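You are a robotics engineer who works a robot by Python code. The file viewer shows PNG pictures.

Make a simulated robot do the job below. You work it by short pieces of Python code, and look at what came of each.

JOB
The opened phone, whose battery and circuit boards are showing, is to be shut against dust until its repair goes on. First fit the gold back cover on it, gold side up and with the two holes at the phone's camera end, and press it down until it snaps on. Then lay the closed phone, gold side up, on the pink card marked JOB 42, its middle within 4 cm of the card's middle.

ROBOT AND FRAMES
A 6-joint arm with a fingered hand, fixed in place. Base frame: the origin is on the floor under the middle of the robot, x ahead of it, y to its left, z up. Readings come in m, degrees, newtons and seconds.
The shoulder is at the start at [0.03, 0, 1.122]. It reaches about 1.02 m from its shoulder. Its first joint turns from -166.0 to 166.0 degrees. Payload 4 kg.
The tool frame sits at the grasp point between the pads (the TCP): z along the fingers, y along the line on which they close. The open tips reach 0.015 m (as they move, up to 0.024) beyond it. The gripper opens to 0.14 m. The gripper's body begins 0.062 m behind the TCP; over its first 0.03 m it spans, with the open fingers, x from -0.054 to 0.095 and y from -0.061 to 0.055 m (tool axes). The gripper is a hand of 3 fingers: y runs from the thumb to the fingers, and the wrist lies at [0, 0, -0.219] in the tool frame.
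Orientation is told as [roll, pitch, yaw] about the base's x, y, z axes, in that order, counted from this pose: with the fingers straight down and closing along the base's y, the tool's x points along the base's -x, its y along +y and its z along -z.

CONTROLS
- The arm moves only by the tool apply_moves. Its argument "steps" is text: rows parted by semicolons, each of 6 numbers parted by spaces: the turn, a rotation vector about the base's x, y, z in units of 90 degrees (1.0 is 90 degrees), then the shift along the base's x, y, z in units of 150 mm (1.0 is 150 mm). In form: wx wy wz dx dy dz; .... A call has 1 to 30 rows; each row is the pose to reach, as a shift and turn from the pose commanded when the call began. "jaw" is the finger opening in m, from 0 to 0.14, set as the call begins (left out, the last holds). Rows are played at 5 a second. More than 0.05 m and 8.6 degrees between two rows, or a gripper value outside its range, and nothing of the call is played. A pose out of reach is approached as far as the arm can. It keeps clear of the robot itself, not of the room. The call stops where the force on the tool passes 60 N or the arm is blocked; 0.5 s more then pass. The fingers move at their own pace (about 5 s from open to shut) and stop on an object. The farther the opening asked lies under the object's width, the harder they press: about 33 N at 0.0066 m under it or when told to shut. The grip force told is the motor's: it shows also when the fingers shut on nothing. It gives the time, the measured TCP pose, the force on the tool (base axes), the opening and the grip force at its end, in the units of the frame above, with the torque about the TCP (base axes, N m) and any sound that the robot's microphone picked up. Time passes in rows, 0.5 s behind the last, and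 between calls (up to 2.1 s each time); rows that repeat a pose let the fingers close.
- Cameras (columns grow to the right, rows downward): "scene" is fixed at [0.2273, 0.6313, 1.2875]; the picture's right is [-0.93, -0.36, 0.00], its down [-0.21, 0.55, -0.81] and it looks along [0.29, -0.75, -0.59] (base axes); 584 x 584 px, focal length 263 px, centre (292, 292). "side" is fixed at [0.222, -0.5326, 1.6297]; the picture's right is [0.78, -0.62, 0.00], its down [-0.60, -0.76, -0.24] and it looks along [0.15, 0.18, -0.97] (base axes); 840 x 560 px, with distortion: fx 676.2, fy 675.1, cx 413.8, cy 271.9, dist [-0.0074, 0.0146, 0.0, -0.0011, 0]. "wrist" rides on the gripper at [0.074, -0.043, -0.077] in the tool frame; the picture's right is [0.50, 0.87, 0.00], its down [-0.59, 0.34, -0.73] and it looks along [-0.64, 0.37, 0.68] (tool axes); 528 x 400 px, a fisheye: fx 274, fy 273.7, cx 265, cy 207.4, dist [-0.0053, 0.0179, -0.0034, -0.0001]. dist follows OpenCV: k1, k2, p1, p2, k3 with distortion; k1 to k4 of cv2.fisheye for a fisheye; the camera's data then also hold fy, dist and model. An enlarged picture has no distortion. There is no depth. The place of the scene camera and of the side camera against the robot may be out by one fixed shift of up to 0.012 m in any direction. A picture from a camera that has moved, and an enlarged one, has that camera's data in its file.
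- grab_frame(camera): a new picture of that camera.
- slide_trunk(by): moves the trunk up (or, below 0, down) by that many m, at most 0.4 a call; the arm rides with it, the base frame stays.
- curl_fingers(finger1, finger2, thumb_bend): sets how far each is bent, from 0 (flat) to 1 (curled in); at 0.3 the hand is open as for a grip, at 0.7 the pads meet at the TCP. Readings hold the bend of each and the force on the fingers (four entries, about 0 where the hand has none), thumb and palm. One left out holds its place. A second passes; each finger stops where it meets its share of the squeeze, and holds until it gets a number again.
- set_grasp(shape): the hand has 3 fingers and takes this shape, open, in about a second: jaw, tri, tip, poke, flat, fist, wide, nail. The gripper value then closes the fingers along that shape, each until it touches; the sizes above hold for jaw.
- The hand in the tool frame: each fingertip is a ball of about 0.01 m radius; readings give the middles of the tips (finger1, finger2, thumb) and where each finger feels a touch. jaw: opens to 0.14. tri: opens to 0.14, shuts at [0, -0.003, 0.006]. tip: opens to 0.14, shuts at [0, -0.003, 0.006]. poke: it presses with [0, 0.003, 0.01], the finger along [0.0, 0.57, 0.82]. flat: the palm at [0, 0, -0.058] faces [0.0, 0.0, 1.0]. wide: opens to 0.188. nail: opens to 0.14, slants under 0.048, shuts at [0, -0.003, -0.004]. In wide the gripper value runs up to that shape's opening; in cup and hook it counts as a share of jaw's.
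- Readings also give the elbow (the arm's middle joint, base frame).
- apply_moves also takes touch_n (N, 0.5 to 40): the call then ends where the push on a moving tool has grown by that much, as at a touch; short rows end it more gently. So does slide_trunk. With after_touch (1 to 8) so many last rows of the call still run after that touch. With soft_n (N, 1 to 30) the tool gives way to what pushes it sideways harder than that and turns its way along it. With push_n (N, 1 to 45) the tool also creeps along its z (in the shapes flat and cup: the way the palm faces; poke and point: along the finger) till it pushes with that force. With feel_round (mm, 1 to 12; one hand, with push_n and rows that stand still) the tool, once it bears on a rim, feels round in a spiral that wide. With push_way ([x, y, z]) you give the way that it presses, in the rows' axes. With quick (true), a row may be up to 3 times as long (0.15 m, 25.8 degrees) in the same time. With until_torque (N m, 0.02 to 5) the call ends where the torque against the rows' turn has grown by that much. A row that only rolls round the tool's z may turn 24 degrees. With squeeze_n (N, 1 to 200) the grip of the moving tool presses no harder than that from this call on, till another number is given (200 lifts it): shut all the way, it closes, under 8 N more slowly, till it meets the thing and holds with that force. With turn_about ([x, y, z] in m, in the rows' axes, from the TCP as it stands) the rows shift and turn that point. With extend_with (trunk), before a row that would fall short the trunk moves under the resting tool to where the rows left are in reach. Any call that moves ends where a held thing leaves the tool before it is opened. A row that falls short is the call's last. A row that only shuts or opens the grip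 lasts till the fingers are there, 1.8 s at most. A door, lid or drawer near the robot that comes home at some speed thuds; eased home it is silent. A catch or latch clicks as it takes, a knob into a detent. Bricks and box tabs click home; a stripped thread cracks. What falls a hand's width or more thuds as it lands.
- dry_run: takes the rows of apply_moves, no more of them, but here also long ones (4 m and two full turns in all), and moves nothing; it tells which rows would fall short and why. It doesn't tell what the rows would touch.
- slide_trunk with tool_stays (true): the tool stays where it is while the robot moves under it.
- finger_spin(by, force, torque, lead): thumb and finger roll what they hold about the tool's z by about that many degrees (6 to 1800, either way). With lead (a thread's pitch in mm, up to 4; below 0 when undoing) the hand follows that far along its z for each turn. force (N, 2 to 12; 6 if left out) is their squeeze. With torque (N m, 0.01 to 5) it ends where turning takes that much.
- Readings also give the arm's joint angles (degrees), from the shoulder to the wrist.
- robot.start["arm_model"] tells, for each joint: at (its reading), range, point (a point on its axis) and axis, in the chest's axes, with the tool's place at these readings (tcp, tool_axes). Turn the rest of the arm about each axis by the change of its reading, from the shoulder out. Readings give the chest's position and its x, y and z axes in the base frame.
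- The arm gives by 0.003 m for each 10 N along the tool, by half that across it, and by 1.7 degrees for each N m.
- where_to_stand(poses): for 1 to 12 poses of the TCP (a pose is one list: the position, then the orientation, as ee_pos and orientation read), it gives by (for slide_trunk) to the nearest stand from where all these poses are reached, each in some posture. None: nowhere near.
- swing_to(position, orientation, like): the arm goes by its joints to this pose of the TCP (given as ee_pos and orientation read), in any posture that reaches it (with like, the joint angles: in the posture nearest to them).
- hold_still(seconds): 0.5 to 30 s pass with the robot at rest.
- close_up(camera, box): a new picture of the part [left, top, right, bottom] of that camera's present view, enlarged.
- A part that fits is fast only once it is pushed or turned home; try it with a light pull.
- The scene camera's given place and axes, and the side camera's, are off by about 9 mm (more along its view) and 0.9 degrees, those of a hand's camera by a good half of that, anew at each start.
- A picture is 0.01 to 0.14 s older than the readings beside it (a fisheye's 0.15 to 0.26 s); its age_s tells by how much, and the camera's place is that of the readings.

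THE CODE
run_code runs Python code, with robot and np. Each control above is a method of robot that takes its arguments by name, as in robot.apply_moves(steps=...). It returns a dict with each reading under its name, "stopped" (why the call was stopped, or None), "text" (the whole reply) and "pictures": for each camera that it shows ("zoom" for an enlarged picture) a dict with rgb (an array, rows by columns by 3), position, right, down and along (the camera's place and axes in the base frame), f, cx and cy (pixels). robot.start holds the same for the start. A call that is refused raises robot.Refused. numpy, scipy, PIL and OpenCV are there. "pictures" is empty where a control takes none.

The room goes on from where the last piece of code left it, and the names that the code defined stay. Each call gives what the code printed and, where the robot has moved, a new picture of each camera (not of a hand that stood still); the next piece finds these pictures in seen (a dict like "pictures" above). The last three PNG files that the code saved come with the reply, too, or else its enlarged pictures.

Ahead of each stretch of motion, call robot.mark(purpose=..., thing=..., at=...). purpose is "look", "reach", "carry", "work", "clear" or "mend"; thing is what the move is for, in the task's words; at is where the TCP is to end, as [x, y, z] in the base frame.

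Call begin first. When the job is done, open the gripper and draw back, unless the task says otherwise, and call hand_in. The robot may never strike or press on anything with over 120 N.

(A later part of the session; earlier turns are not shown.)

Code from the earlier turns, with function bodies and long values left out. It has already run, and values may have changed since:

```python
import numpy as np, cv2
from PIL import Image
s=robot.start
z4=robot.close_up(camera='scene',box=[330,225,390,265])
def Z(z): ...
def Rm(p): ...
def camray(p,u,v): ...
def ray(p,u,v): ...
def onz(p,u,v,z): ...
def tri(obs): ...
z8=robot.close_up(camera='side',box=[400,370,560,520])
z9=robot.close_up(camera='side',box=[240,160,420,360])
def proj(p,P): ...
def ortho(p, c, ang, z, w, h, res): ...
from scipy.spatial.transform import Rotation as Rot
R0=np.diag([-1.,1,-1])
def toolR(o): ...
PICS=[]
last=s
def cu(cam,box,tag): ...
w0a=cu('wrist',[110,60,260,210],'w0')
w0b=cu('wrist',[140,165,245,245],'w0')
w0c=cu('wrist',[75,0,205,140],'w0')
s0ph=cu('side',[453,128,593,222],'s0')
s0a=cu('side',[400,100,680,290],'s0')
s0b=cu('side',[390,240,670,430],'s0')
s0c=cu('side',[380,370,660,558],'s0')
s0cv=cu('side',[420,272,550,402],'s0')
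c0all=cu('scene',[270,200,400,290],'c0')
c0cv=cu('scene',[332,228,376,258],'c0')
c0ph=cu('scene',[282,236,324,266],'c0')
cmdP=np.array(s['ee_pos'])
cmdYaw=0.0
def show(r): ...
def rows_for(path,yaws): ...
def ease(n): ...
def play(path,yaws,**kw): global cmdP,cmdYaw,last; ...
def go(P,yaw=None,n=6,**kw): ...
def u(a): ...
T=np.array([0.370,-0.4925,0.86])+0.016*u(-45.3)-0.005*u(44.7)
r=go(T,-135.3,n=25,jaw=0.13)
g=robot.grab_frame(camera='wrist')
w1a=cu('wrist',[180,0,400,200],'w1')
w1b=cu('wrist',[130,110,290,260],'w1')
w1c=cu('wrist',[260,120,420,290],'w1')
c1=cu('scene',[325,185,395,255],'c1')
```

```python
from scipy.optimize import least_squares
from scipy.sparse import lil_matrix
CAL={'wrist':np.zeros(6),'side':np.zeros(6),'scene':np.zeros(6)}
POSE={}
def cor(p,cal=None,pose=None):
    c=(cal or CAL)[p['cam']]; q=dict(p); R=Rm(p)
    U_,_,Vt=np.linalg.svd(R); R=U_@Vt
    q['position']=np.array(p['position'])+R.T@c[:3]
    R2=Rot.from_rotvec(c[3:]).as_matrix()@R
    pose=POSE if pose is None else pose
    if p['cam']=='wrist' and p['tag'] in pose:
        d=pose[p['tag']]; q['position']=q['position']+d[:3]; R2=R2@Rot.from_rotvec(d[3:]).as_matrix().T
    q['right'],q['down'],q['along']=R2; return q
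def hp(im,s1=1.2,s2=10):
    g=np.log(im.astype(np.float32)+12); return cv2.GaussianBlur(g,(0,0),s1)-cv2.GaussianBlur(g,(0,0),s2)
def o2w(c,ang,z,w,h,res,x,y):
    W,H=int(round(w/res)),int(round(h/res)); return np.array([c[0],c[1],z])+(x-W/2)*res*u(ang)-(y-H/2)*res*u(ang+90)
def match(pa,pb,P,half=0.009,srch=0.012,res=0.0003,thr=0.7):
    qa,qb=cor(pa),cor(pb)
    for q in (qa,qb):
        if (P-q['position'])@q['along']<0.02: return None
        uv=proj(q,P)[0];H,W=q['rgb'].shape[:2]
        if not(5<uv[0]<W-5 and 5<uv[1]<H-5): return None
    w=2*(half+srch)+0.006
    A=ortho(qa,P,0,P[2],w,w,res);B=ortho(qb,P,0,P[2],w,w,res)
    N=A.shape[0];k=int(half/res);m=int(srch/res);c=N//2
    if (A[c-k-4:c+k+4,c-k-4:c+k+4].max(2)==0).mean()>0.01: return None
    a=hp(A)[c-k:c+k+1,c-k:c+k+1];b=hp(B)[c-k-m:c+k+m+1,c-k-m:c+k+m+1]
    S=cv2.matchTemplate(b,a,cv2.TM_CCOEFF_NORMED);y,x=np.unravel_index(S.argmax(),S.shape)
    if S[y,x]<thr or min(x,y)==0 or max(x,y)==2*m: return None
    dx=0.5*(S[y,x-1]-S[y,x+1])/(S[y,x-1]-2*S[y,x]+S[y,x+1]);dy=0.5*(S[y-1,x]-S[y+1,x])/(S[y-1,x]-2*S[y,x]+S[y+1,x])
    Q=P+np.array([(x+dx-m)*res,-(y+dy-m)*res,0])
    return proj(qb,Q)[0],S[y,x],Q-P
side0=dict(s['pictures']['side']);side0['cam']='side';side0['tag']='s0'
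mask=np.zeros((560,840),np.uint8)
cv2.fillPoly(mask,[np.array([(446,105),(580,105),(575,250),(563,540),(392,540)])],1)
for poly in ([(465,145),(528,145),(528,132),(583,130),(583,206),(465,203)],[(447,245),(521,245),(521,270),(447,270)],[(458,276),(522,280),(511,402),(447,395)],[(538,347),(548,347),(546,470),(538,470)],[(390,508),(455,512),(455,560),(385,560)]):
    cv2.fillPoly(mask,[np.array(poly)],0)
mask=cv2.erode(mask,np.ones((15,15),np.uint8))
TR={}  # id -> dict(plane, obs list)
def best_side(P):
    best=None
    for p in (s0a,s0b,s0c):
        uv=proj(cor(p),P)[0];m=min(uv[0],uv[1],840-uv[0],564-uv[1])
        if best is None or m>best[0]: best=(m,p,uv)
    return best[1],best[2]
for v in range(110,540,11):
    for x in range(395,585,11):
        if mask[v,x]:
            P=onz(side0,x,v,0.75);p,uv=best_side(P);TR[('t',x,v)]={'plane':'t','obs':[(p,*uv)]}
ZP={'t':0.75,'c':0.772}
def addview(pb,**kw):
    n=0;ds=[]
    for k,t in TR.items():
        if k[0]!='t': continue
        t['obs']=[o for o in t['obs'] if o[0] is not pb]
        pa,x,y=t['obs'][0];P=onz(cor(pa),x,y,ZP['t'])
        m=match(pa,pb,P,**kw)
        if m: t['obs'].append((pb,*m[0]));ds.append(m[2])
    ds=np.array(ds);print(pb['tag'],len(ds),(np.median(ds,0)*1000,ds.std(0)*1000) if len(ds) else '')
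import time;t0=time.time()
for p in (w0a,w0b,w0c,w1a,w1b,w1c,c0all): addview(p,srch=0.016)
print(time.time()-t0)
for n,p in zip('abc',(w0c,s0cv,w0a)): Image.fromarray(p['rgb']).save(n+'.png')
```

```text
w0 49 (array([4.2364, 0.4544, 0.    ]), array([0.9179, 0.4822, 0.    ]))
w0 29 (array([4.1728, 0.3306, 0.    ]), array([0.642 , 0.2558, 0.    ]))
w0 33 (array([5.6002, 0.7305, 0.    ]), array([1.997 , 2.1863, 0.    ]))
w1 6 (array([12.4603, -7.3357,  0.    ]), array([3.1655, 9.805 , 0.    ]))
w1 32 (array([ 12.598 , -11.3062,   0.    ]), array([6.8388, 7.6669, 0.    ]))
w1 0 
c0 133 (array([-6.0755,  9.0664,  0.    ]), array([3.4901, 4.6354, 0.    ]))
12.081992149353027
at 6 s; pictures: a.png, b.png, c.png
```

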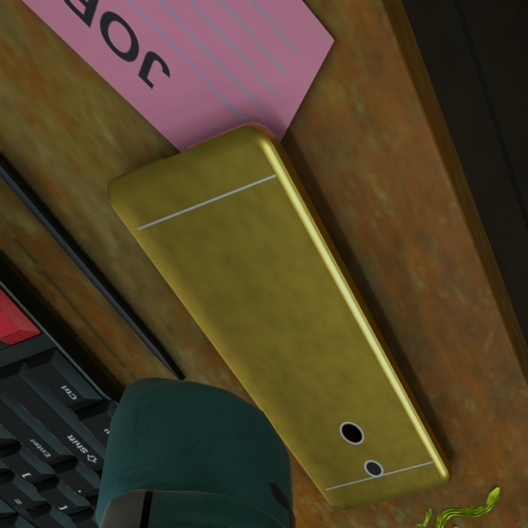

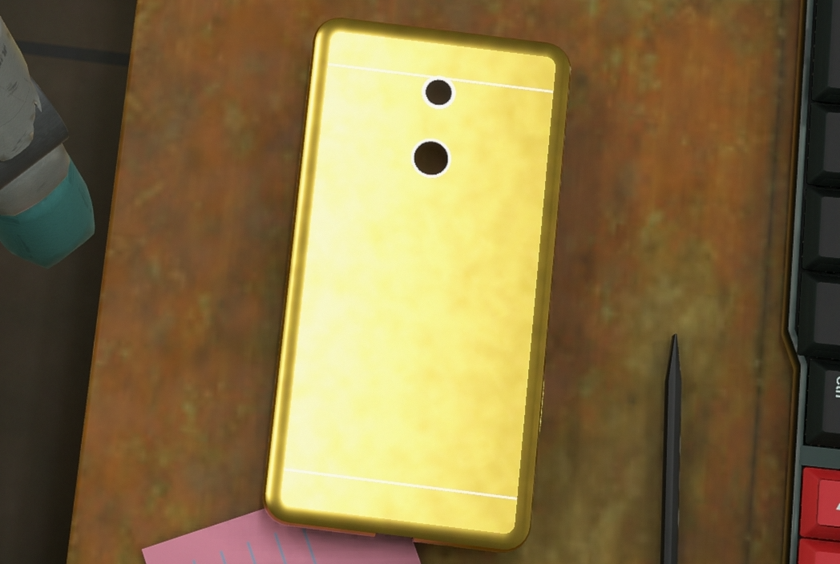

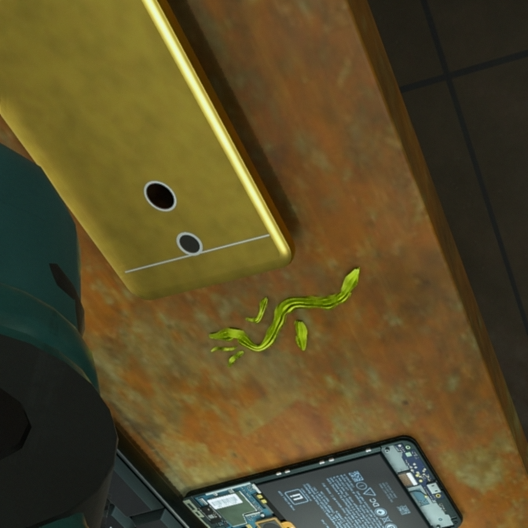

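```python
def tagp(z,cam,tag): p=dict(Z(z));p['cam']=cam;p['tag']=tag;return p
p8=tagp(z8,'side','s0');p4=tagp(z4,'scene','c0')
TR[('m','small')]={'plane':'c','obs':[(s0cv,438.7,92),(w0c,374,468.5),(w0a,189.5,243.5),(w1a,322.5,124),(c0cv,138,318.5)]}
TR[('m','big')]={'plane':'c','obs':[(s0cv,431,158),(w0c,352,433),(w0a,160,196),(w1a,275,199.5),(c0cv,189.5,309.5)]}
TR[('m','tl')]={'plane':'c','obs':[(s0cv,329,64.5),(w0a,269,236),(w0c,433,463),(w1a,225,11),(c0cv,181,362)]}
TR[('m','tr')]={'plane':'c','obs':[(s0cv,552,91),(w0a,125,271.5),(w0c,325,490),(w1a,423.5,183.5),(c0cv,76,281)]}
TR[('m','bl')]={'plane':'c','obs':[(s0cv,285,469),(w0c,275,176),(w1a,58.5,398),(w1b,226,129.5),(c0cv,482,301)]}
TR[('m','br')]={'plane':'c','obs':[(s0cv,517,498),(w0c,138,229),(w1a,205,464.5),(w1b,467,241),(c0cv,367,224)]}
TR[('m','A')]={'plane':'t','obs':[(p8,198,107),(w0c,334.5,40),(w1b,64,103),(p4,463,337),(c1,439,539)]}
TR[('m','B')]={'plane':'t','obs':[(p8,320,484),(w1b,155.5,407.5),(c1,542,464)]}
TR[('m','C')]={'plane':'t','obs':[(p8,539,408),(w1b,359,420),(p4,443.5,206),(c1,423,427)]}
def BA(only=None,verbose=True):
    keys=[k for k,t in TR.items() if len(t['obs'])>1 and (only is None or k[0] in only)]
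    pics=[];pid={};I=[];J=[];C=[];W=[]
    for i,k in enumerate(keys):
        for p,x,y in TR[k]['obs']:
            if id(p) not in pid: pid[id(p)]=len(pics);pics.append(p)
            I.append(i);J.append(pid[id(p)]);C.append(camray(p,x,y));W.append((1.0 if k[0]!='t' else 0.5)*(0.6 if p['cam']=='scene' else 1))
    I,J,C,W=map(np.array,(I,J,C,W))
    tags=sorted({p['tag'] for p in pics if p['cam']=='wrist'});pl=sorted(ZP)
    PI=np.array([pl.index(TR[k]['plane']) if TR[k]['plane'] else -1 for k in keys])
    def unpack(x):
        return {'wrist':x[:6],'side':x[6:12],'scene':x[12:18]},x[18:18+len(pl)],{t:x[18+len(pl)+6*i:24+len(pl)+6*i] for i,t in enumerate(tags)}
    def f(x,full=False):
        cal,zs,pose=unpack(x);qs=[cor(p,cal,pose) for p in pics]
        O=np.array([q['position'] for q in qs])[J];R=np.array([Rm(q) for q in qs])[J]
        d=np.einsum('nij,ni->nj',R,C);M=np.eye(3)-d[:,:,None]*d[:,None,:]
        A=np.zeros((len(keys),3,3));b=np.zeros((len(keys),3));np.add.at(A,I,M*W[:,None,None]**2);np.add.at(b,I,np.einsum('nij,nj->ni',M,O)*W[:,None]**2)
        on=PI>=0;A[on,2,2]+=1e4;b[on,2]+=1e4*zs[PI[on]]
        P=np.linalg.solve(A,b[:,:,None])[:,:,0];e=np.einsum('nij,nj->ni',M,P[I]-O)
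        if full: return P,np.linalg.norm(e,axis=1)
        e=e*W[:,None]/0.00025;n=np.linalg.norm(e,axis=1)+1e-9;e=e*(np.sqrt(np.log1p(n*n))/n)[:,None]
        pr=[x[:3]/0.003,x[3:6]/0.006,x[6:9]/0.008,x[9:12]/0.01,x[12:15]/0.008,x[15:18]/0.01,(zs-np.array([ZP[k] for k in pl]))/0.1]
        for t in tags: pr+= [pose[t][:3]/0.0004,pose[t][3:]/0.001]
        return np.concatenate([e.ravel()]+pr)
    x0=np.concatenate([CAL['wrist'],CAL['side'],CAL['scene'],[ZP[k] for k in pl]]+[POSE.get(t,np.zeros(6)) for t in tags])
    so=least_squares(f,x0,x_scale=0.001,max_nfev=60);cal,zs,pose=unpack(so.x)
    CAL.update(cal);POSE.update(pose);ZP.update(dict(zip(pl,zs)))
    P,e=f(so.x,True);sd=np.sqrt(np.diag(np.linalg.inv(so.jac.T@so.jac)))
    for k,p in zip(keys,P): TR[k]['P']=p
    if verbose:
        for i,k in enumerate(CAL): print(k,CAL[k][:3]*1000,np.degrees(CAL[k][3:]),'sd',sd[6*i:6*i+3]*1000)
        print(ZP,sd[18:18+len(pl)]);print({t:(pose[t]*1000).round(1) for t in tags})
        print([(p['tag'],int((J==j).sum()),round(float(np.median(e[J==j]))*1000,2)) for j,p in enumerate(pics)])
BA(only='m')
for p in (w0a,w0b,w0c,w1a,w1b,w1c,c0all): addview(p,srch=0.003,thr=0.65)
BA()
for k in TR:
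    if k[0]=='m': print(k,TR[k]['P'])
```

```text
wrist [-3.7198  0.865   1.5698] [0.2348 0.2815 0.4371] sd [0.9597 2.099  1.9058]
side [ 5.2358 -0.6217  5.2458] [-0.2369 -0.3773  0.1082] sd [5.5357 5.3512 3.9786]
scene [-9.15   -4.4988 -7.4457] [-0.1023  0.3196  0.2516] sd [4.9461 4.279  5.493 ]
{'t': np.float64(0.7519366784476001), 'c': np.float64(0.769916707205714)} [0.0031 0.0031]
{'w0': array([ 0. , -0. , -0.1, -0.1, -0. ,  0. ]), 'w1': array([-0.1, -0. ,  0.1, -0.1,  0.2,  0. ])}
[('s0', 6, 0.13), ('w0', 7, 0.18), ('w0', 4, 0.17), ('w1', 6, 0.13), ('c0', 6, 0.25), ('w1', 5, 0.08), ('s0', 3, 0.15), ('c0', 2, 0.17), ('c1', 3, 0.45)]
w0 49 (array([-0.9361,  0.0859,  0.    ]), array([0.2678, 0.2647, 0.    ]))
w0 31 (array([-0.7938,  0.3611,  0.    ]), array([0.2307, 0.1909, 0.    ]))
w0 31 (array([-0.3888,  0.0337,  0.    ]), array([0.4697, 0.6116, 0.    ]))
w1 40 (array([-0.0297,  0.9088,  0.    ]), array([0.5427, 1.0821, 0.    ]))
w1 112 (array([0.7839, 1.7063, 0.    ]), array([0.9758, 1.4289, 0.    ]))
w1 15 (array([0.5915, 1.533 , 0.    ]), array([0.4208, 0.3838, 0.    ]))
c0 49 (array([ 0.9663, -1.2825,  0.    ]), array([0.644 , 1.7744, 0.    ]))
wrist [-4.0321  1.0791  1.0468] [0.3631 0.2046 0.5329] sd [0.6252 2.0472 1.8617]
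side [5.4811 8.972  9.1247] [-0.8507 -0.3617  0.3275] sd [3.1323 2.5753 3.5116]
scene [-10.3635 -11.4056  -2.0234] [0.0593 0.2182 0.0081] sd [4.6879 4.071  4.9081]
{'t': np.float64(0.753234244623537), 'c': np.float64(0.7720076568385806)} [0.003  0.0031]
{'w0': array([ 0. ,  0. , -0. , -0.9,  0.4,  0.4]), 'w1': array([-0.1,  0. ,  0. , -1. , -0.1, -0.3])}
[('s0', 53, 0.08), ('w0', 31, 0.08), ('w0', 53, 0.1), ('c0', 49, 0.41), ('s0', 40, 0.13), ('w0', 38, 0.28), ('w1', 46, 0.23), ('w1', 15, 0.14), ('w1', 117, 0.39), ('s0', 113, 0.31), ('s0', 6, 0.2), ('c0', 6, 0.45), ('s0', 3, 0.49), ('c0', 2, 0.53), ('c1', 3, 0.99)]
('m', 'small') [ 0.4214 -0.4552  0.772 ]
('m', 'big') [ 0.4069 -0.4691  0.772 ]
('m', 'tl') [ 0.4013 -0.4284  0.772 ]
('m', 'tr') [ 0.4482 -0.476   0.772 ]
('m', 'bl') [ 0.3157 -0.5132  0.772 ]
('m', 'br') [ 0.3626 -0.5606  0.772 ]
('m', 'A') [ 0.2701 -0.5051  0.7532]
('m', 'B') [ 0.2265 -0.6243  0.7532]
('m', 'C') [ 0.2973 -0.6504  0.7532]
at 6 s; pictures: none, as the robot has not moved
```

```python
cardpoly=np.array([(421,398),(480,379),(511,477),(454,498)],np.float32)
ZP['k']=ZP['t']
for k in list(TR):
    if k[0]=='t':
        d=cv2.pointPolygonTest(cardpoly,(float(k[1]),float(k[2])),True)
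        if d>-8: del TR[k]
for n in 'ABC': TR[('m',n)]['plane']='k'
BA()
for p in (w0a,w0b,w0c,w1a,w1b,w1c,c0all): addview(p,srch=0.003,thr=0.65)
BA()
for k in TR:
    if k[0]=='m': print(k,TR[k]['P'])
# nominal wrist mount from the start
w_=s['pictures']['wrist'];Rt=toolR(s['orientation'])
MP=Rt.T@(w_['position']-np.array(s['ee_pos']));MR=Rm(w_)@Rt
print(MP,MR)
def toolpose(wp):
    R=Rm(wp).T@MR;U_,_,Vt=np.linalg.svd(R);R=U_@Vt
    return np.array(wp['position'])-R@MP,R
print(toolpose(w1a))
def drawballs(p,Ps,r=0.01):
    q=cor(p);im=np.ascontiguousarray(p['rgb']).copy()
    for P in Ps:
        d=P-q['position'];L=np.linalg.norm(d);d/=L;a=np.cross(d,[0,0.1,1]);a/=np.linalg.norm(a);b=np.cross(d,a)
        t=np.linspace(0,2*np.pi,60);uv=proj(q,P+r*(np.outer(np.cos(t),a)+np.outer(np.sin(t),b)))
        cv2.polylines(im,[(uv*16).astype(np.int32)],True,(255,0,0),1,cv2.LINE_AA,4)
    return im
P1,R1=toolpose(w1a);tips1=P1+np.array(last['fingertips'])@R1.T
c1b=cu('scene',[333,205,377,249],'c1')
w1t=cu('wrist',[30,80,150,200],'w1')
w1f=cu('wrist',[400,85,520,205],'w1')
p9=tagp(z9,'side','s0');tips0=np.array(s['ee_pos'])+np.array(s['fingertips'])@Rt.T
Image.fromarray(drawballs(c1b,tips1)).save('a.png');Image.fromarray(np.hstack([drawballs(w1t,tips1[2:]),drawballs(w1f,tips1[:1])])).save('b.png');Image.fromarray(drawballs(p9,tips0)).save('c.png')
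```

```text
wrist [-3.0717  1.1682  1.797 ] [0.1593 0.3684 0.5386] sd [0.6228 2.0475 1.8636]
side [3.8168 4.321  5.2051] [-0.5335 -0.4907  0.1762] sd [3.0701 2.6112 3.5333]
scene [-9.6743 -5.0131 -7.9061] [-0.0398  0.284   0.3745] sd [4.75   4.1399 4.9565]
{'t': np.float64(0.7497485173387162), 'c': np.float64(0.7695525500694141), 'k': np.float64(0.7518559295655861)} [0.003  0.0031 0.0031]
{'w0': array([ 0. ,  0. , -0.1, -0.2,  0.2, -0.4]), 'w1': array([-0. , -0. ,  0.1, -0.2,  0.3,  0.5])}
[('s0', 53, 0.07), ('w0', 31, 0.09), ('w0', 53, 0.08), ('c0', 4, 0.11), ('s0', 37, 0.1), ('w0', 30, 0.09), ('w1', 32, 0.09), ('w1', 15, 0.08), ('w1', 57, 0.05), ('s0', 54, 0.04), ('s0', 6, 0.17), ('c0', 6, 0.29), ('s0', 3, 0.13), ('c0', 2, 0.16), ('c1', 3, 0.35)]
w0 49 (array([-0.0489, -0.0786,  0.    ]), array([0.0844, 0.0789, 0.    ]))
w0 31 (array([0.0516, 0.085 , 0.    ]), array([0.1008, 0.1002, 0.    ]))
w0 23 (array([ 0.0392, -0.1369,  0.    ]), array([0.1032, 0.1005, 0.    ]))
w1 26 (array([ 0.0462, -0.0247,  0.    ]), array([0.1633, 0.1116, 0.    ]))
w1 51 (array([0.0108, 0.0481, 0.    ]), array([0.3285, 0.5521, 0.    ]))
w1 15 (array([ 0.0459, -0.1079,  0.    ]), array([0.1366, 0.1457, 0.    ]))
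c0 114 (array([ 0.3831, -0.2302,  0.    ]), array([0.5654, 0.4917, 0.    ]))
wrist [-3.2439  0.9739  1.9311] [0.164  0.3229 0.5633] sd [0.6123 2.0342 1.8456]
side [4.315  4.6475 6.0868] [-0.5505 -0.4549  0.2216] sd [2.9606 2.1044 3.4809]
scene [-10.8824  -7.6014  -8.6923] [0.0907 0.2218 0.3457] sd [4.3532 3.224  4.666 ]
{'t': np.float64(0.7497767769097734), 'c': np.float64(0.7695550457243362), 'k': np.float64(0.7516696719131463)} [0.003 0.003 0.003]
{'w0': array([ 0. ,  0. , -0.1, -0.2,  0.2, -0.5]), 'w1': array([-0. , -0. ,  0.1, -0.3,  0.3,  0.5])}
[('s0', 58, 0.05), ('c0', 114, 0.11), ('w0', 31, 0.07), ('w0', 53, 0.08), ('s0', 39, 0.07), ('w0', 30, 0.09), ('w1', 32, 0.08), ('w1', 15, 0.08), ('s0', 62, 0.05), ('w1', 56, 0.05), ('s0', 6, 0.17), ('c0', 6, 0.45), ('s0', 3, 0.26), ('c0', 2, 0.39), ('c1', 3, 0.45)]
('m', 'small') [ 0.422  -0.4556  0.7696]
('m', 'big') [ 0.4074 -0.4696  0.7696]
('m', 'tl') [ 0.4018 -0.4286  0.7696]
('m', 'tr') [ 0.4489 -0.4766  0.7696]
('m', 'bl') [ 0.3155 -0.5139  0.7696]
('m', 'br') [ 0.3628 -0.5617  0.7696]
('m', 'A') [ 0.2697 -0.5055  0.7517]
('m', 'B') [ 0.2258 -0.6254  0.7517]
('m', 'C') [ 0.2971 -0.6517  0.7517]
[ 0.0742 -0.042  -0.0777] [[ 0.5016  0.8651  0.0009]
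 [-0.5862  0.3405 -0.7352]
 [-0.6363  0.3682  0.678 ]]
(array([ 0.3777, -0.5064,  0.8586]), array([[ 0.7125,  0.7016,  0.0008],
       [ 0.7016, -0.7125,  0.0036],
       [ 0.0031, -0.002 , -1.    ]]))
at 6 s; pictures: a.png, b.png, c.png
```

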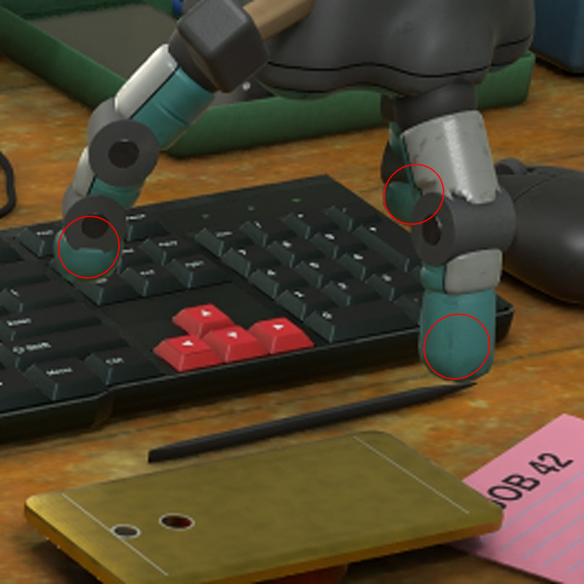

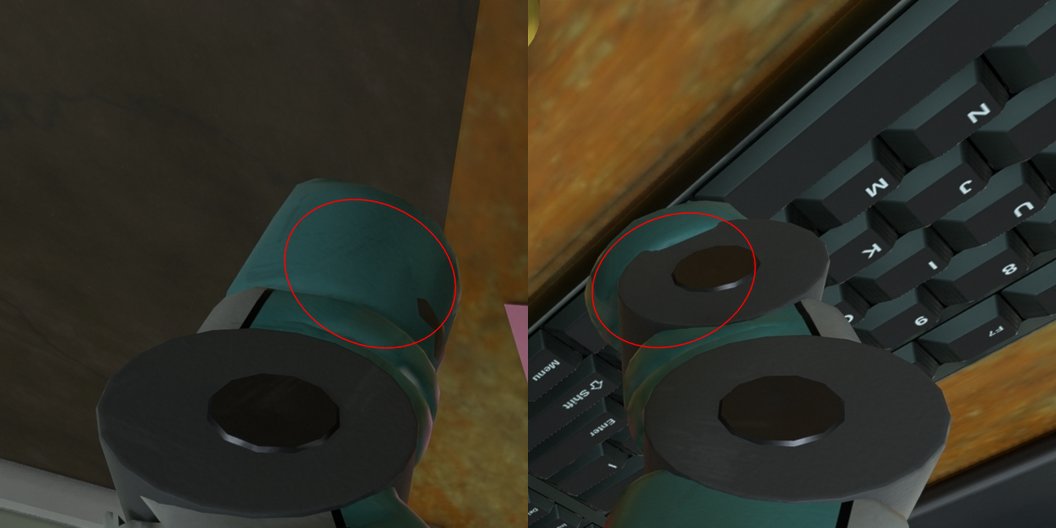

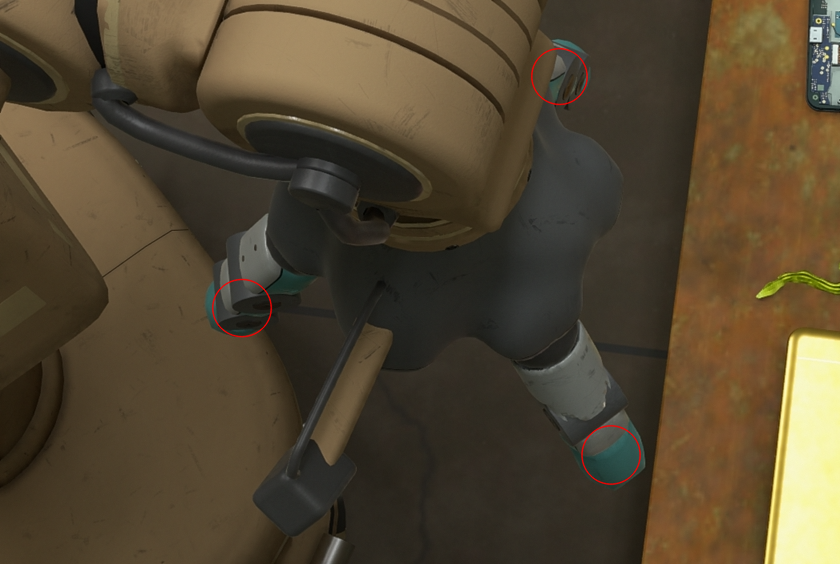

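```python
CC=np.mean([TR[('m',n)]['P'] for n in ('tl','tr','bl','br')],0);CA=44.67
def rrect(c,ang,L,W,r,z):
    pts=[]
    for sx,sy,a0 in ((1,1,0),(-1,1,90),(-1,-1,180),(1,-1,270)):
        for a in np.radians(np.linspace(a0,a0+90,8)):
            pts.append([sx*(L/2-r)+r*np.cos(a),sy*(W/2-r)+r*np.sin(a)])
    pts=np.array(pts);return np.array([c[0],c[1],z])+pts[:,:1]*u(ang)+pts[:,1:]*u(ang+90)
def over(p,curves,sc=1):
    q=cor(p);im=cv2.resize(np.ascontiguousarray(p['rgb']),None,fx=sc,fy=sc,interpolation=cv2.INTER_CUBIC)
    for P,col in curves:
        uv=(proj(q,P)+0.5)*sc-0.5;cv2.polylines(im,[(uv*16).astype(np.int32)],True,col,1,cv2.LINE_AA,4)
    return im
def grid(im,res,step=0.01):
    im=im.copy();H,W=im.shape[:2]
    for k in range(-20,21):
        x=int(round(W/2+k*step/res));y=int(round(H/2+k*step/res))
        if 0<=x<W: im[::6,x]=(255,255,255) if k else (255,0,0)
        if 0<=y<H: im[y,::6]=(255,255,255) if k else (255,0,0)
    return im
print(CC,[(n,(TR[('m',n)]['P']-CC)@u(CA),(TR[('m',n)]['P']-CC)@u(CA+90)) for n in ('small','big','tl','tr','bl','br')])
# phone features
for nm,(x,y) in {'holo':(462,187),'qr':(213,227),'Li':(447,358),'dc':(272,240),'qr2':(266,365),'lens':(660,291),'fp':(573,285),'bar':(632,405),'usb':(106,266),'txt':(350,280),'tab1':(299,428),'tab2':(421,433),'tab3':(247,130),'top':(730,400)}.items():
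    P=onz(cor(s0ph),x,y,0.756);obs=[(cor(s0ph),x,y)]
    for pb in (w0b,c0ph):
        m=match(s0ph,pb,P,half=0.005,srch=0.005,res=0.0002,thr=0.45)
        if m: obs.append((cor(pb),*m[0]))
    if len(obs)>1: print(nm,tri(obs))
PC=np.array([0.566,-0.355,0.755]);PA=-40.8
A=grid(ortho(cor(s0cv),CC,CA,0.767,0.18,0.10,0.0002),0.0002);B=grid(ortho(cor(s0ph),PC,PA,0.755,0.18,0.12,0.0002),0.0002)
Image.fromarray(np.vstack([A,B])).save('a.png')
Image.fromarray(over(c0cv,[(rrect(CC,CA,0.152,0.077,0.008,0.7696),(255,0,0)),(rrect(CC,CA,0.152,0.077,0.008,0.7616),(0,255,255))],2)[350:850]).save('b.png')
```

```text
[ 0.3823 -0.4952  0.7696] [('small', np.float64(0.05609027773411391), np.float64(0.0002042021532320979)), ('big', np.float64(0.035885881693967635), np.float64(0.0005696214703456751)), ('tl', np.float64(0.060692908013811234), np.float64(0.03360952242605469)), ('tr', np.float64(0.060514526680850646), np.float64(-0.03361175479544888)), ('bl', np.float64(-0.06062992603407974), np.float64(0.033619179440385304)), ('br', np.float64(-0.060577508660582174), np.float64(-0.03361694707099116))]
holo (array([ 0.5911, -0.3432,  0.756 ]), [np.float64(0.2), np.float64(0.2), np.float64(0.3)])
qr (array([ 0.5394, -0.3152,  0.7559]), [np.float64(0.2), np.float64(0.2), np.float64(0.3)])
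Li (array([ 0.561, -0.373,  0.756]), [np.float64(0.2), np.float64(0.2), np.float64(0.2)])
dc (array([ 0.548 , -0.3261,  0.7559]), [np.float64(0.2), np.float64(0.2), np.float64(0.3)])
qr2 (array([ 0.5273, -0.3488,  0.7559]), [np.float64(0.2), np.float64(0.2), np.float64(0.3)])
lens (array([ 0.6108, -0.3906,  0.7552]), [np.float64(0.2), np.float64(0.2)])
bar (array([ 0.5863, -0.4075,  0.7548]), [np.float64(1.1), np.float64(0.9), np.float64(1.9)])
usb (array([ 0.5139, -0.3074,  0.7557]), [np.float64(0.2), np.float64(0.2), np.float64(0.4)])
txt (array([ 0.5558, -0.3448,  0.756 ]), [np.float64(0.2), np.float64(0.2), np.float64(0.3)])
tab1 (array([ 0.5237, -0.3649,  0.7549]), [np.float64(0.2), np.float64(0.1), np.float64(0.2)])
tab2 (array([ 0.5447, -0.383 ,  0.7549]), [np.float64(0.3), np.float64(0.2), np.float64(0.3)])
tab3 (array([ 0.5616, -0.3012,  0.7546]), [np.float64(0.2), np.float64(0.3), np.float64(0.4)])
top (array([ 0.6055, -0.4205,  0.7549]), [np.float64(0.3), np.float64(0.2), np.float64(0.4)])
at 6 s; pictures: a.png, b.png
```

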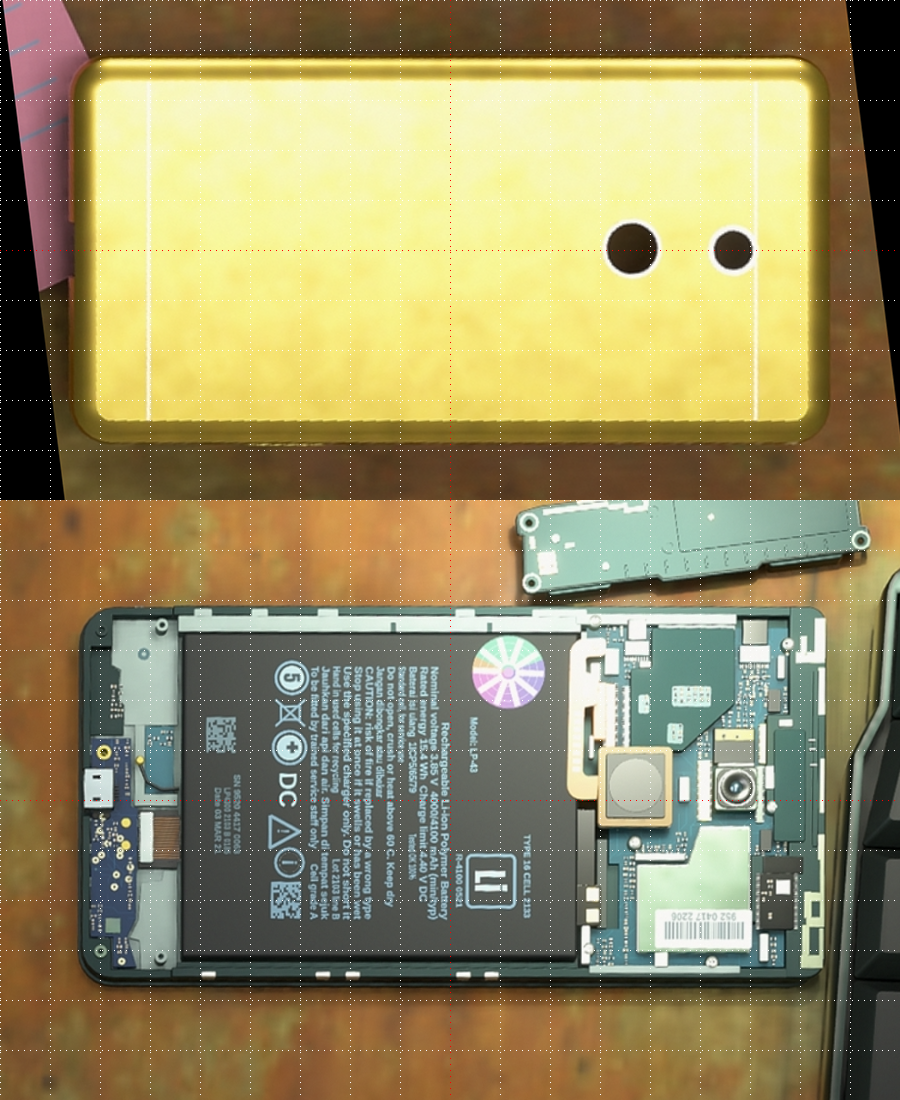

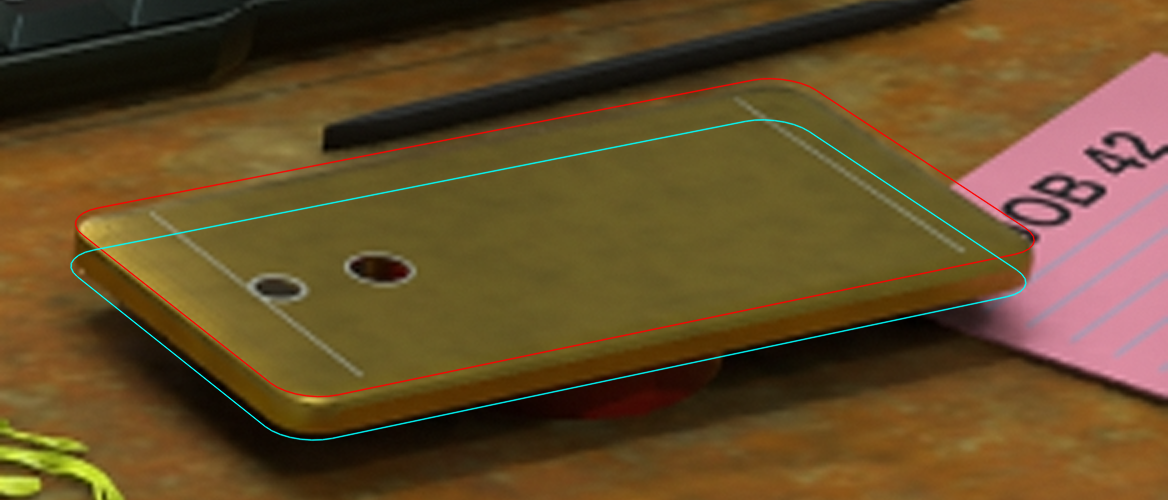

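```python
PC=PC+0.0008*u(PA)+0.0012*u(PA+90)
def now():
    g=dict(robot.grab_frame(camera='wrist')['pictures']['wrist']);P,R=toolpose(g)
    e=Rot.from_matrix(R@R0).as_euler('xyz',degrees=True);return P,R,e
G=CC+0.0165*u(CA-90)-0.006*u(CA);G[2]=0.774
Pn,Rn,en=now();print(Pn,en,G)
robot.mark(purpose='reach',thing='gold back cover',at=G.tolist())
r=go(cmdP+(G-Pn),cmdYaw+(CA-180-en[2]),n=10)
```

```text
[ 0.3777 -0.5064  0.8586] [  -0.1124    0.1787 -135.4416] [ 0.3896 -0.5112  0.774 ]
stopped None
time_s 7.8
ee_pos [0.3897, -0.5121, 0.7747]
orientation [0.0, 0.1, -135.3]
force [0.3, 0.9, -0.1]
wrist_torque [0.01, -0.01, 0.0]
opening 0.1302
gripper_force 0.1
bend [0.33, 0.33, 0.33]
finger forces [0.0, 0.1, 0.0, 0.0, 0.0, 0.0]
fingertips [[0.0658, 0.0382, 0.0045], [-0.065, 0.0379, 0.0048], [-0.0008, -0.0753, 0.0061]]
{'shape': 'jaw', 'joint angles': [55.0, 66.2, 0.0, 145.0, 0.0, 90.1, -9.6], "joints allow a turn about the tool's z of": [180.0, -160.0], 'trunk travel left (down, up)': [-0.122, 0.468], 'chest position': [0.0003, 0.0001, 1.1216]}
at 8 s; pictures: scene, wrist, side
```

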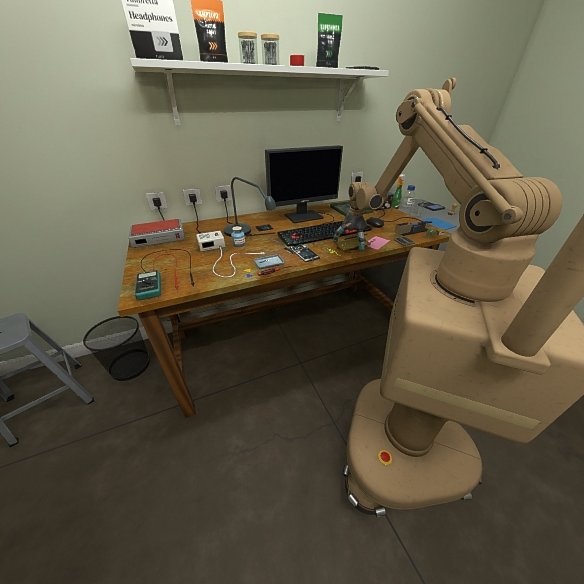

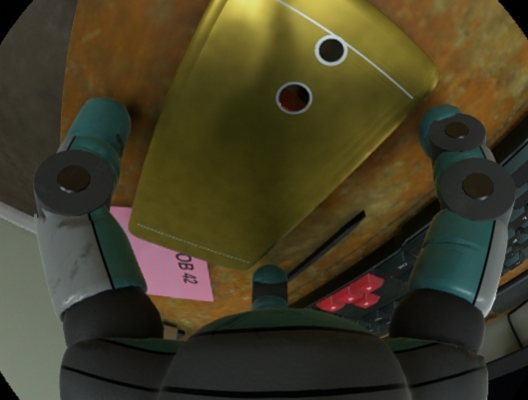

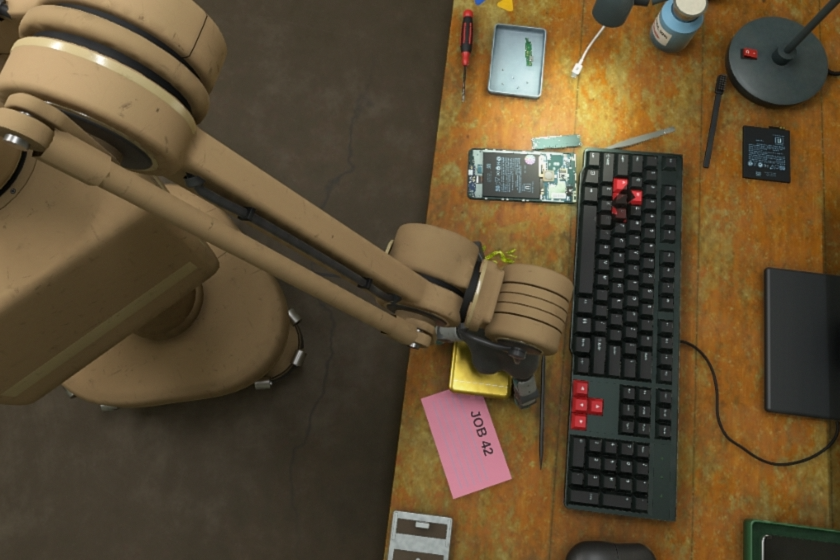

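```python
Pn,Rn,en=now();print(Pn,en,cmdP)
w2a=cu('wrist',[240,0,440,150],'w2')
w2b=cu('wrist',[105,170,300,310],'w2')
c2=cu('scene',[330,215,374,259],'c2')
tips=Pn+np.array(last['fingertips'])@Rn.T;print(tips)
cv=[(rrect(CC,CA,0.152,0.077,0.008,0.7665),(255,0,0))]
Image.fromarray(np.hstack([over(w2a,cv),over(w2b,cv)])).save('a.png');Image.fromarray(drawballs(c2,tips)).save('b.png')
for n in ('small','big','tr','bl','br','B','C'): print(n,proj(cor(w2a),TR[('m',n)]['P']),proj(cor(w2b),TR[('m',n)]['P']))
```

```text
[ 0.3879 -0.5105  0.7735] [  -0.1584    0.123  -135.3693] [ 0.3896 -0.5121  0.7754]
[[ 0.4615 -0.4915  0.7691]
 [ 0.3682 -0.5832  0.7685]
 [ 0.3344 -0.4575  0.7676]]
small [[206.3787 281.6044]] [[ 637.9114 -236.597 ]]
big [[121.6087 398.1855]] [[528.0815 -85.5519]]
tr [[381.1124 375.3391]] [[ 864.3001 -115.1523]]
bl [[-186.6342  636.0106]] [[128.7152 222.5795]]
br [[ 31.4086 702.8229]] [[411.2162 309.143 ]]
B [[-193.3854  769.9435]] [[119.9682 396.1059]]
C [[-38.7362 777.4734]] [[320.3351 405.8618]]
at 8 s; pictures: a.png, b.png
```

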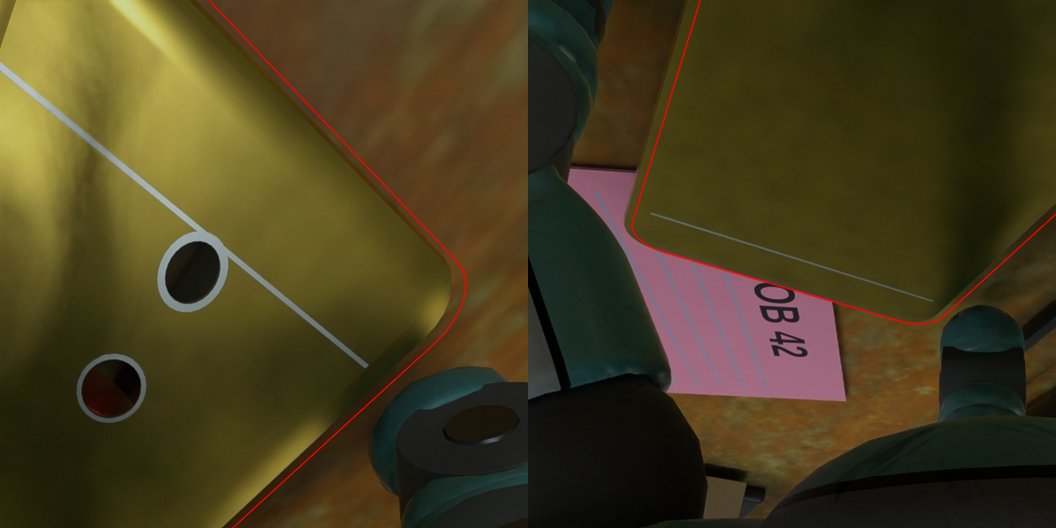

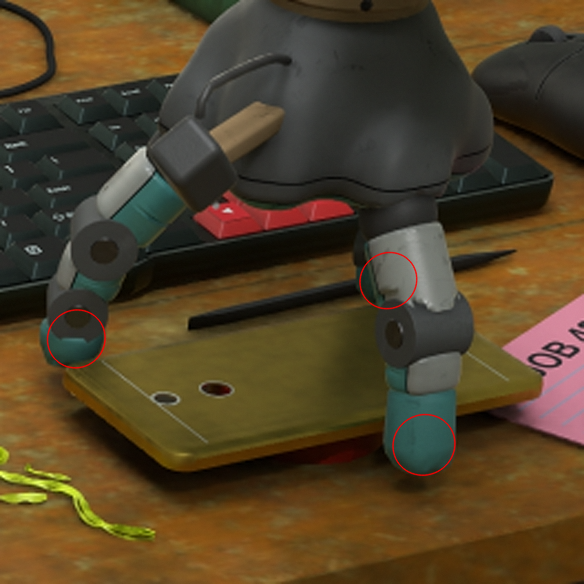

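```python
import inspect
for n,o in {'small':(w2a,193,272),'big':(w2a,111.5,388),'tr':(w2a,368,367),'bl':(w2b,123,213.5),'br':(w2b,405,301),'C':(w2b,318,401)}.items(): TR[('m',n)]['obs'].append(o)
PRI={'w0':np.zeros(3),'w1':(np.array([0.3777,-0.5074,0.8590])+np.array([0.3772,-0.5068,0.8568])-2*P1)/3,'w2':(np.array([0.3896,-0.5121,0.7744])+np.array([0.3897,-0.5121,0.7747])-2*Pn)/3}
def BA(only=None,verbose=True):
    keys=[k for k,t in TR.items() if len(t['obs'])>1 and (only is None or k[0] in only)]
    pics=[];pid={};I=[];J=[];C=[];W=[]
    for i,k in enumerate(keys):
        for p,x,y in TR[k]['obs']:
            if id(p) not in pid: pid[id(p)]=len(pics);pics.append(p)
            I.append(i);J.append(pid[id(p)]);C.append(camray(p,x,y));W.append((1.0 if k[0]!='t' else 0.8)*(0.5 if p['cam']=='scene' else 1))
    I,J,C,W=map(np.array,(I,J,C,W))
    tags=sorted({p['tag'] for p in pics if p['cam']=='wrist'});pl=sorted(ZP)
    PI=np.array([pl.index(TR[k]['plane']) if TR[k]['plane'] else -1 for k in keys])
    def unpack(x):
        return {'wrist':x[:6],'side':x[6:12],'scene':x[12:18]},x[18:18+len(pl)],{t:x[18+len(pl)+6*i:24+len(pl)+6*i] for i,t in enumerate(tags)}
    def f(x,full=False,rob=True):
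        cal,zs,pose=unpack(x);qs=[cor(p,cal,pose) for p in pics]
        O=np.array([q['position'] for q in qs])[J];R=np.array([Rm(q) for q in qs])[J]
        d=np.einsum('nij,ni->nj',R,C);M=np.eye(3)-d[:,:,None]*d[:,None,:]
        A=np.zeros((len(keys),3,3));b=np.zeros((len(keys),3));np.add.at(A,I,M*W[:,None,None]**2);np.add.at(b,I,np.einsum('nij,nj->ni',M,O)*W[:,None]**2)
        on=PI>=0;A[on,2,2]+=1e4;b[on,2]+=1e4*zs[PI[on]]
        P=np.linalg.solve(A,b[:,:,None])[:,:,0];e=np.einsum('nij,nj->ni',M,P[I]-O)
        if full: return P,np.linalg.norm(e,axis=1)
        e=e*W[:,None]/0.00025;n=np.linalg.norm(e,axis=1)+1e-9;e=e*(np.sqrt(np.log1p(n*n) if rob else 2*(np.sqrt(1+n*n)-1))/n)[:,None]
        pr=[x[:3]/0.003,x[3:6]/0.006,x[6:9]/0.008,x[9:12]/0.01,x[12:15]/0.008,x[15:18]/0.01,(zs-np.array([ZP[k] for k in pl]))/0.1]
        for t in tags: pr+= [(pose[t][:3]-PRI.get(t,0))/0.0007,pose[t][3:]/0.0018]
        return np.concatenate([e.ravel()]+pr)
    x0=np.concatenate([CAL['wrist'],CAL['side'],CAL['scene'],[ZP[k] for k in pl]]+[POSE.get(t,np.zeros(6)) for t in tags])
    so=least_squares(f,x0,x_scale=0.001,max_nfev=15,kwargs={'rob':False})
    so=least_squares(f,so.x,x_scale=0.001,max_nfev=40);cal,zs,pose=unpack(so.x)
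    CAL.update(cal);POSE.update(pose);ZP.update(dict(zip(pl,zs)))
    P,e=f(so.x,True);sd=np.sqrt(np.diag(np.linalg.inv(so.jac.T@so.jac)))
    for k,p in zip(keys,P): TR[k]['P']=p
    if verbose:
        for i,k in enumerate(CAL): print(k,CAL[k][:3]*1000,np.degrees(CAL[k][3:]),'sd',sd[6*i:6*i+3]*1000)
        print(ZP,sd[18:18+len(pl)]);print({t:(pose[t]*1000).round(1) for t in tags})
        print([(p['tag'],int((J==j).sum()),round(float(np.median(e[J==j]))*1000,2)) for j,p in enumerate(pics)])
BA()
CC=np.mean([TR[('m',n)]['P'] for n in ('tl','tr','bl','br')],0);d=TR[('m','tl')]['P']+TR[('m','tr')]['P']-TR[('m','bl')]['P']-TR[('m','br')]['P'];CA=np.degrees(np.arctan2(d[1],d[0]))
Pt=Pn+POSE['w2'][:3];print(CC,CA,Pt,'cover in tool',Rn.T@(CC-Pt))
```

```text
wrist [-2.9133  0.8052  2.0018] [0.1351 0.3419 0.5616] sd [0.6552 2.0419 1.8614]
side [5.3508 4.3411 5.0761] [-0.5068 -0.3889  0.2148] sd [2.6288 1.8917 3.4588]
scene [-11.0293  -6.4058 -10.6992] [0.098  0.2356 0.3531] sd [4.322  3.0186 4.5172]
{'t': np.float64(0.748522991454498), 'c': np.float64(0.7683783805749548), 'k': np.float64(0.7505174782178252)} [0.0029 0.003  0.003 ]
{'w0': array([ 0.1,  0. , -0.4, -0.6,  0.4, -0.7]), 'w1': array([-0.3, -0.2, -0.5, -0.5,  0.7,  1.2]), 'w2': array([ 1.2, -1.3,  1. , -0.1,  0.2, -0.3])}
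[('s0', 58, 0.04), ('c0', 114, 0.09), ('w0', 31, 0.07), ('w0', 53, 0.06), ('s0', 39, 0.06), ('w0', 30, 0.05), ('w1', 32, 0.08), ('w1', 15, 0.08), ('s0', 62, 0.03), ('w1', 56, 0.04), ('s0', 6, 0.21), ('c0', 6, 0.52), ('w2', 3, 0.13), ('w2', 3, 0.08), ('s0', 3, 0.26), ('c0', 2, 0.55), ('c1', 3, 0.53)]
[ 0.3823 -0.4956  0.7684] 44.679166531316454 [ 0.3891 -0.5119  0.7746] cover in tool [ 0.0066 -0.0164  0.0062]
at 8 s; pictures: none, as the robot has not moved
```

```python
robot.mark(purpose='reach',thing='gold back cover',at=[0.389,-0.512,0.773])
T=cmdP+np.array([0,0,-0.0016])
r=play([T]*8,[cmdYaw]*8,jaw=0.0,squeeze_n=7)
print(r['text'])
```

```text
stopped None
time_s 9.9
ee_pos [0.3886, -0.5129, 0.7732]
orientation [0.0, 0.1, -135.3]
force [0.2, -0.5, 0.7]
wrist_torque [-0.01, -0.02, -0.03]
opening 0.1026
gripper_force 7.0
bend [0.42, 0.43, 0.39]
finger forces [4.6, 4.2, 0.1, 0.0, 8.6, 0.0]
fingertips [[0.051, 0.0285, 0.0055], [-0.0505, 0.0291, 0.0062], [0.0001, -0.064, 0.0058]]
{'mean force': [-0.21, -0.06, -0.13], 'shape': 'jaw', 'touch': [[0.0514, 0.0212, 0.0061], [-0.0495, 0.0207, 0.0058], [0.0002, -0.0557, 0.0058]], 'joint angles': [55.0, 66.4, 0.0, 145.0, 0.0, 90.1, -9.6], "joints allow a turn about the tool's z of": [180.0, -160.0], 'trunk travel left (down, up)': [-0.122, 0.468], 'chest position': [0.0002, 0.0002, 1.1216]}
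time_s: 9.9
ee_pos: [0.3886, -0.5129, 0.7732]
orientation: [0.0, 0.1, -135.3]
force: [0.2, -0.5, 0.7]
mean force: [-0.21, -0.06, -0.13]
wrist_torque: [-0.01, -0.02, -0.03]
opening: 0.1026
gripper_force: 7.0
shape: jaw
bend: [0.42, 0.43, 0.39]
finger forces: [4.6, 4.2, 0.1, 0.0, 8.6, 0.0]
fingertips: [[0.051, 0.0285, 0.0055], [-0.0505, 0.0291, 0.0062], [0.0001, -0.064, 0.0058]]
touch: [[0.0514, 0.0212, 0.0061], [-0.0495, 0.0207, 0.0058], [0.0002, -0.0557, 0.0058]]
joint angles: [55.0, 66.4, 0.0, 145.0, 0.0, 90.1, -9.6]
elbow: [0.2217, -0.2726, 1.2671]
joints allow a turn about the tool's z of: [180.0, -160.0]
trunk travel left (down, up): [-0.122, 0.468]
chest position: [0.0002, 0.0002, 1.1216]
chest axes: [[1.0, 0.0, -0.0002], [0.0, 1.0, 0.0002], [0.0002, -0.0002, 1.0]]
at 10 s; pictures: scene, wrist, side
```

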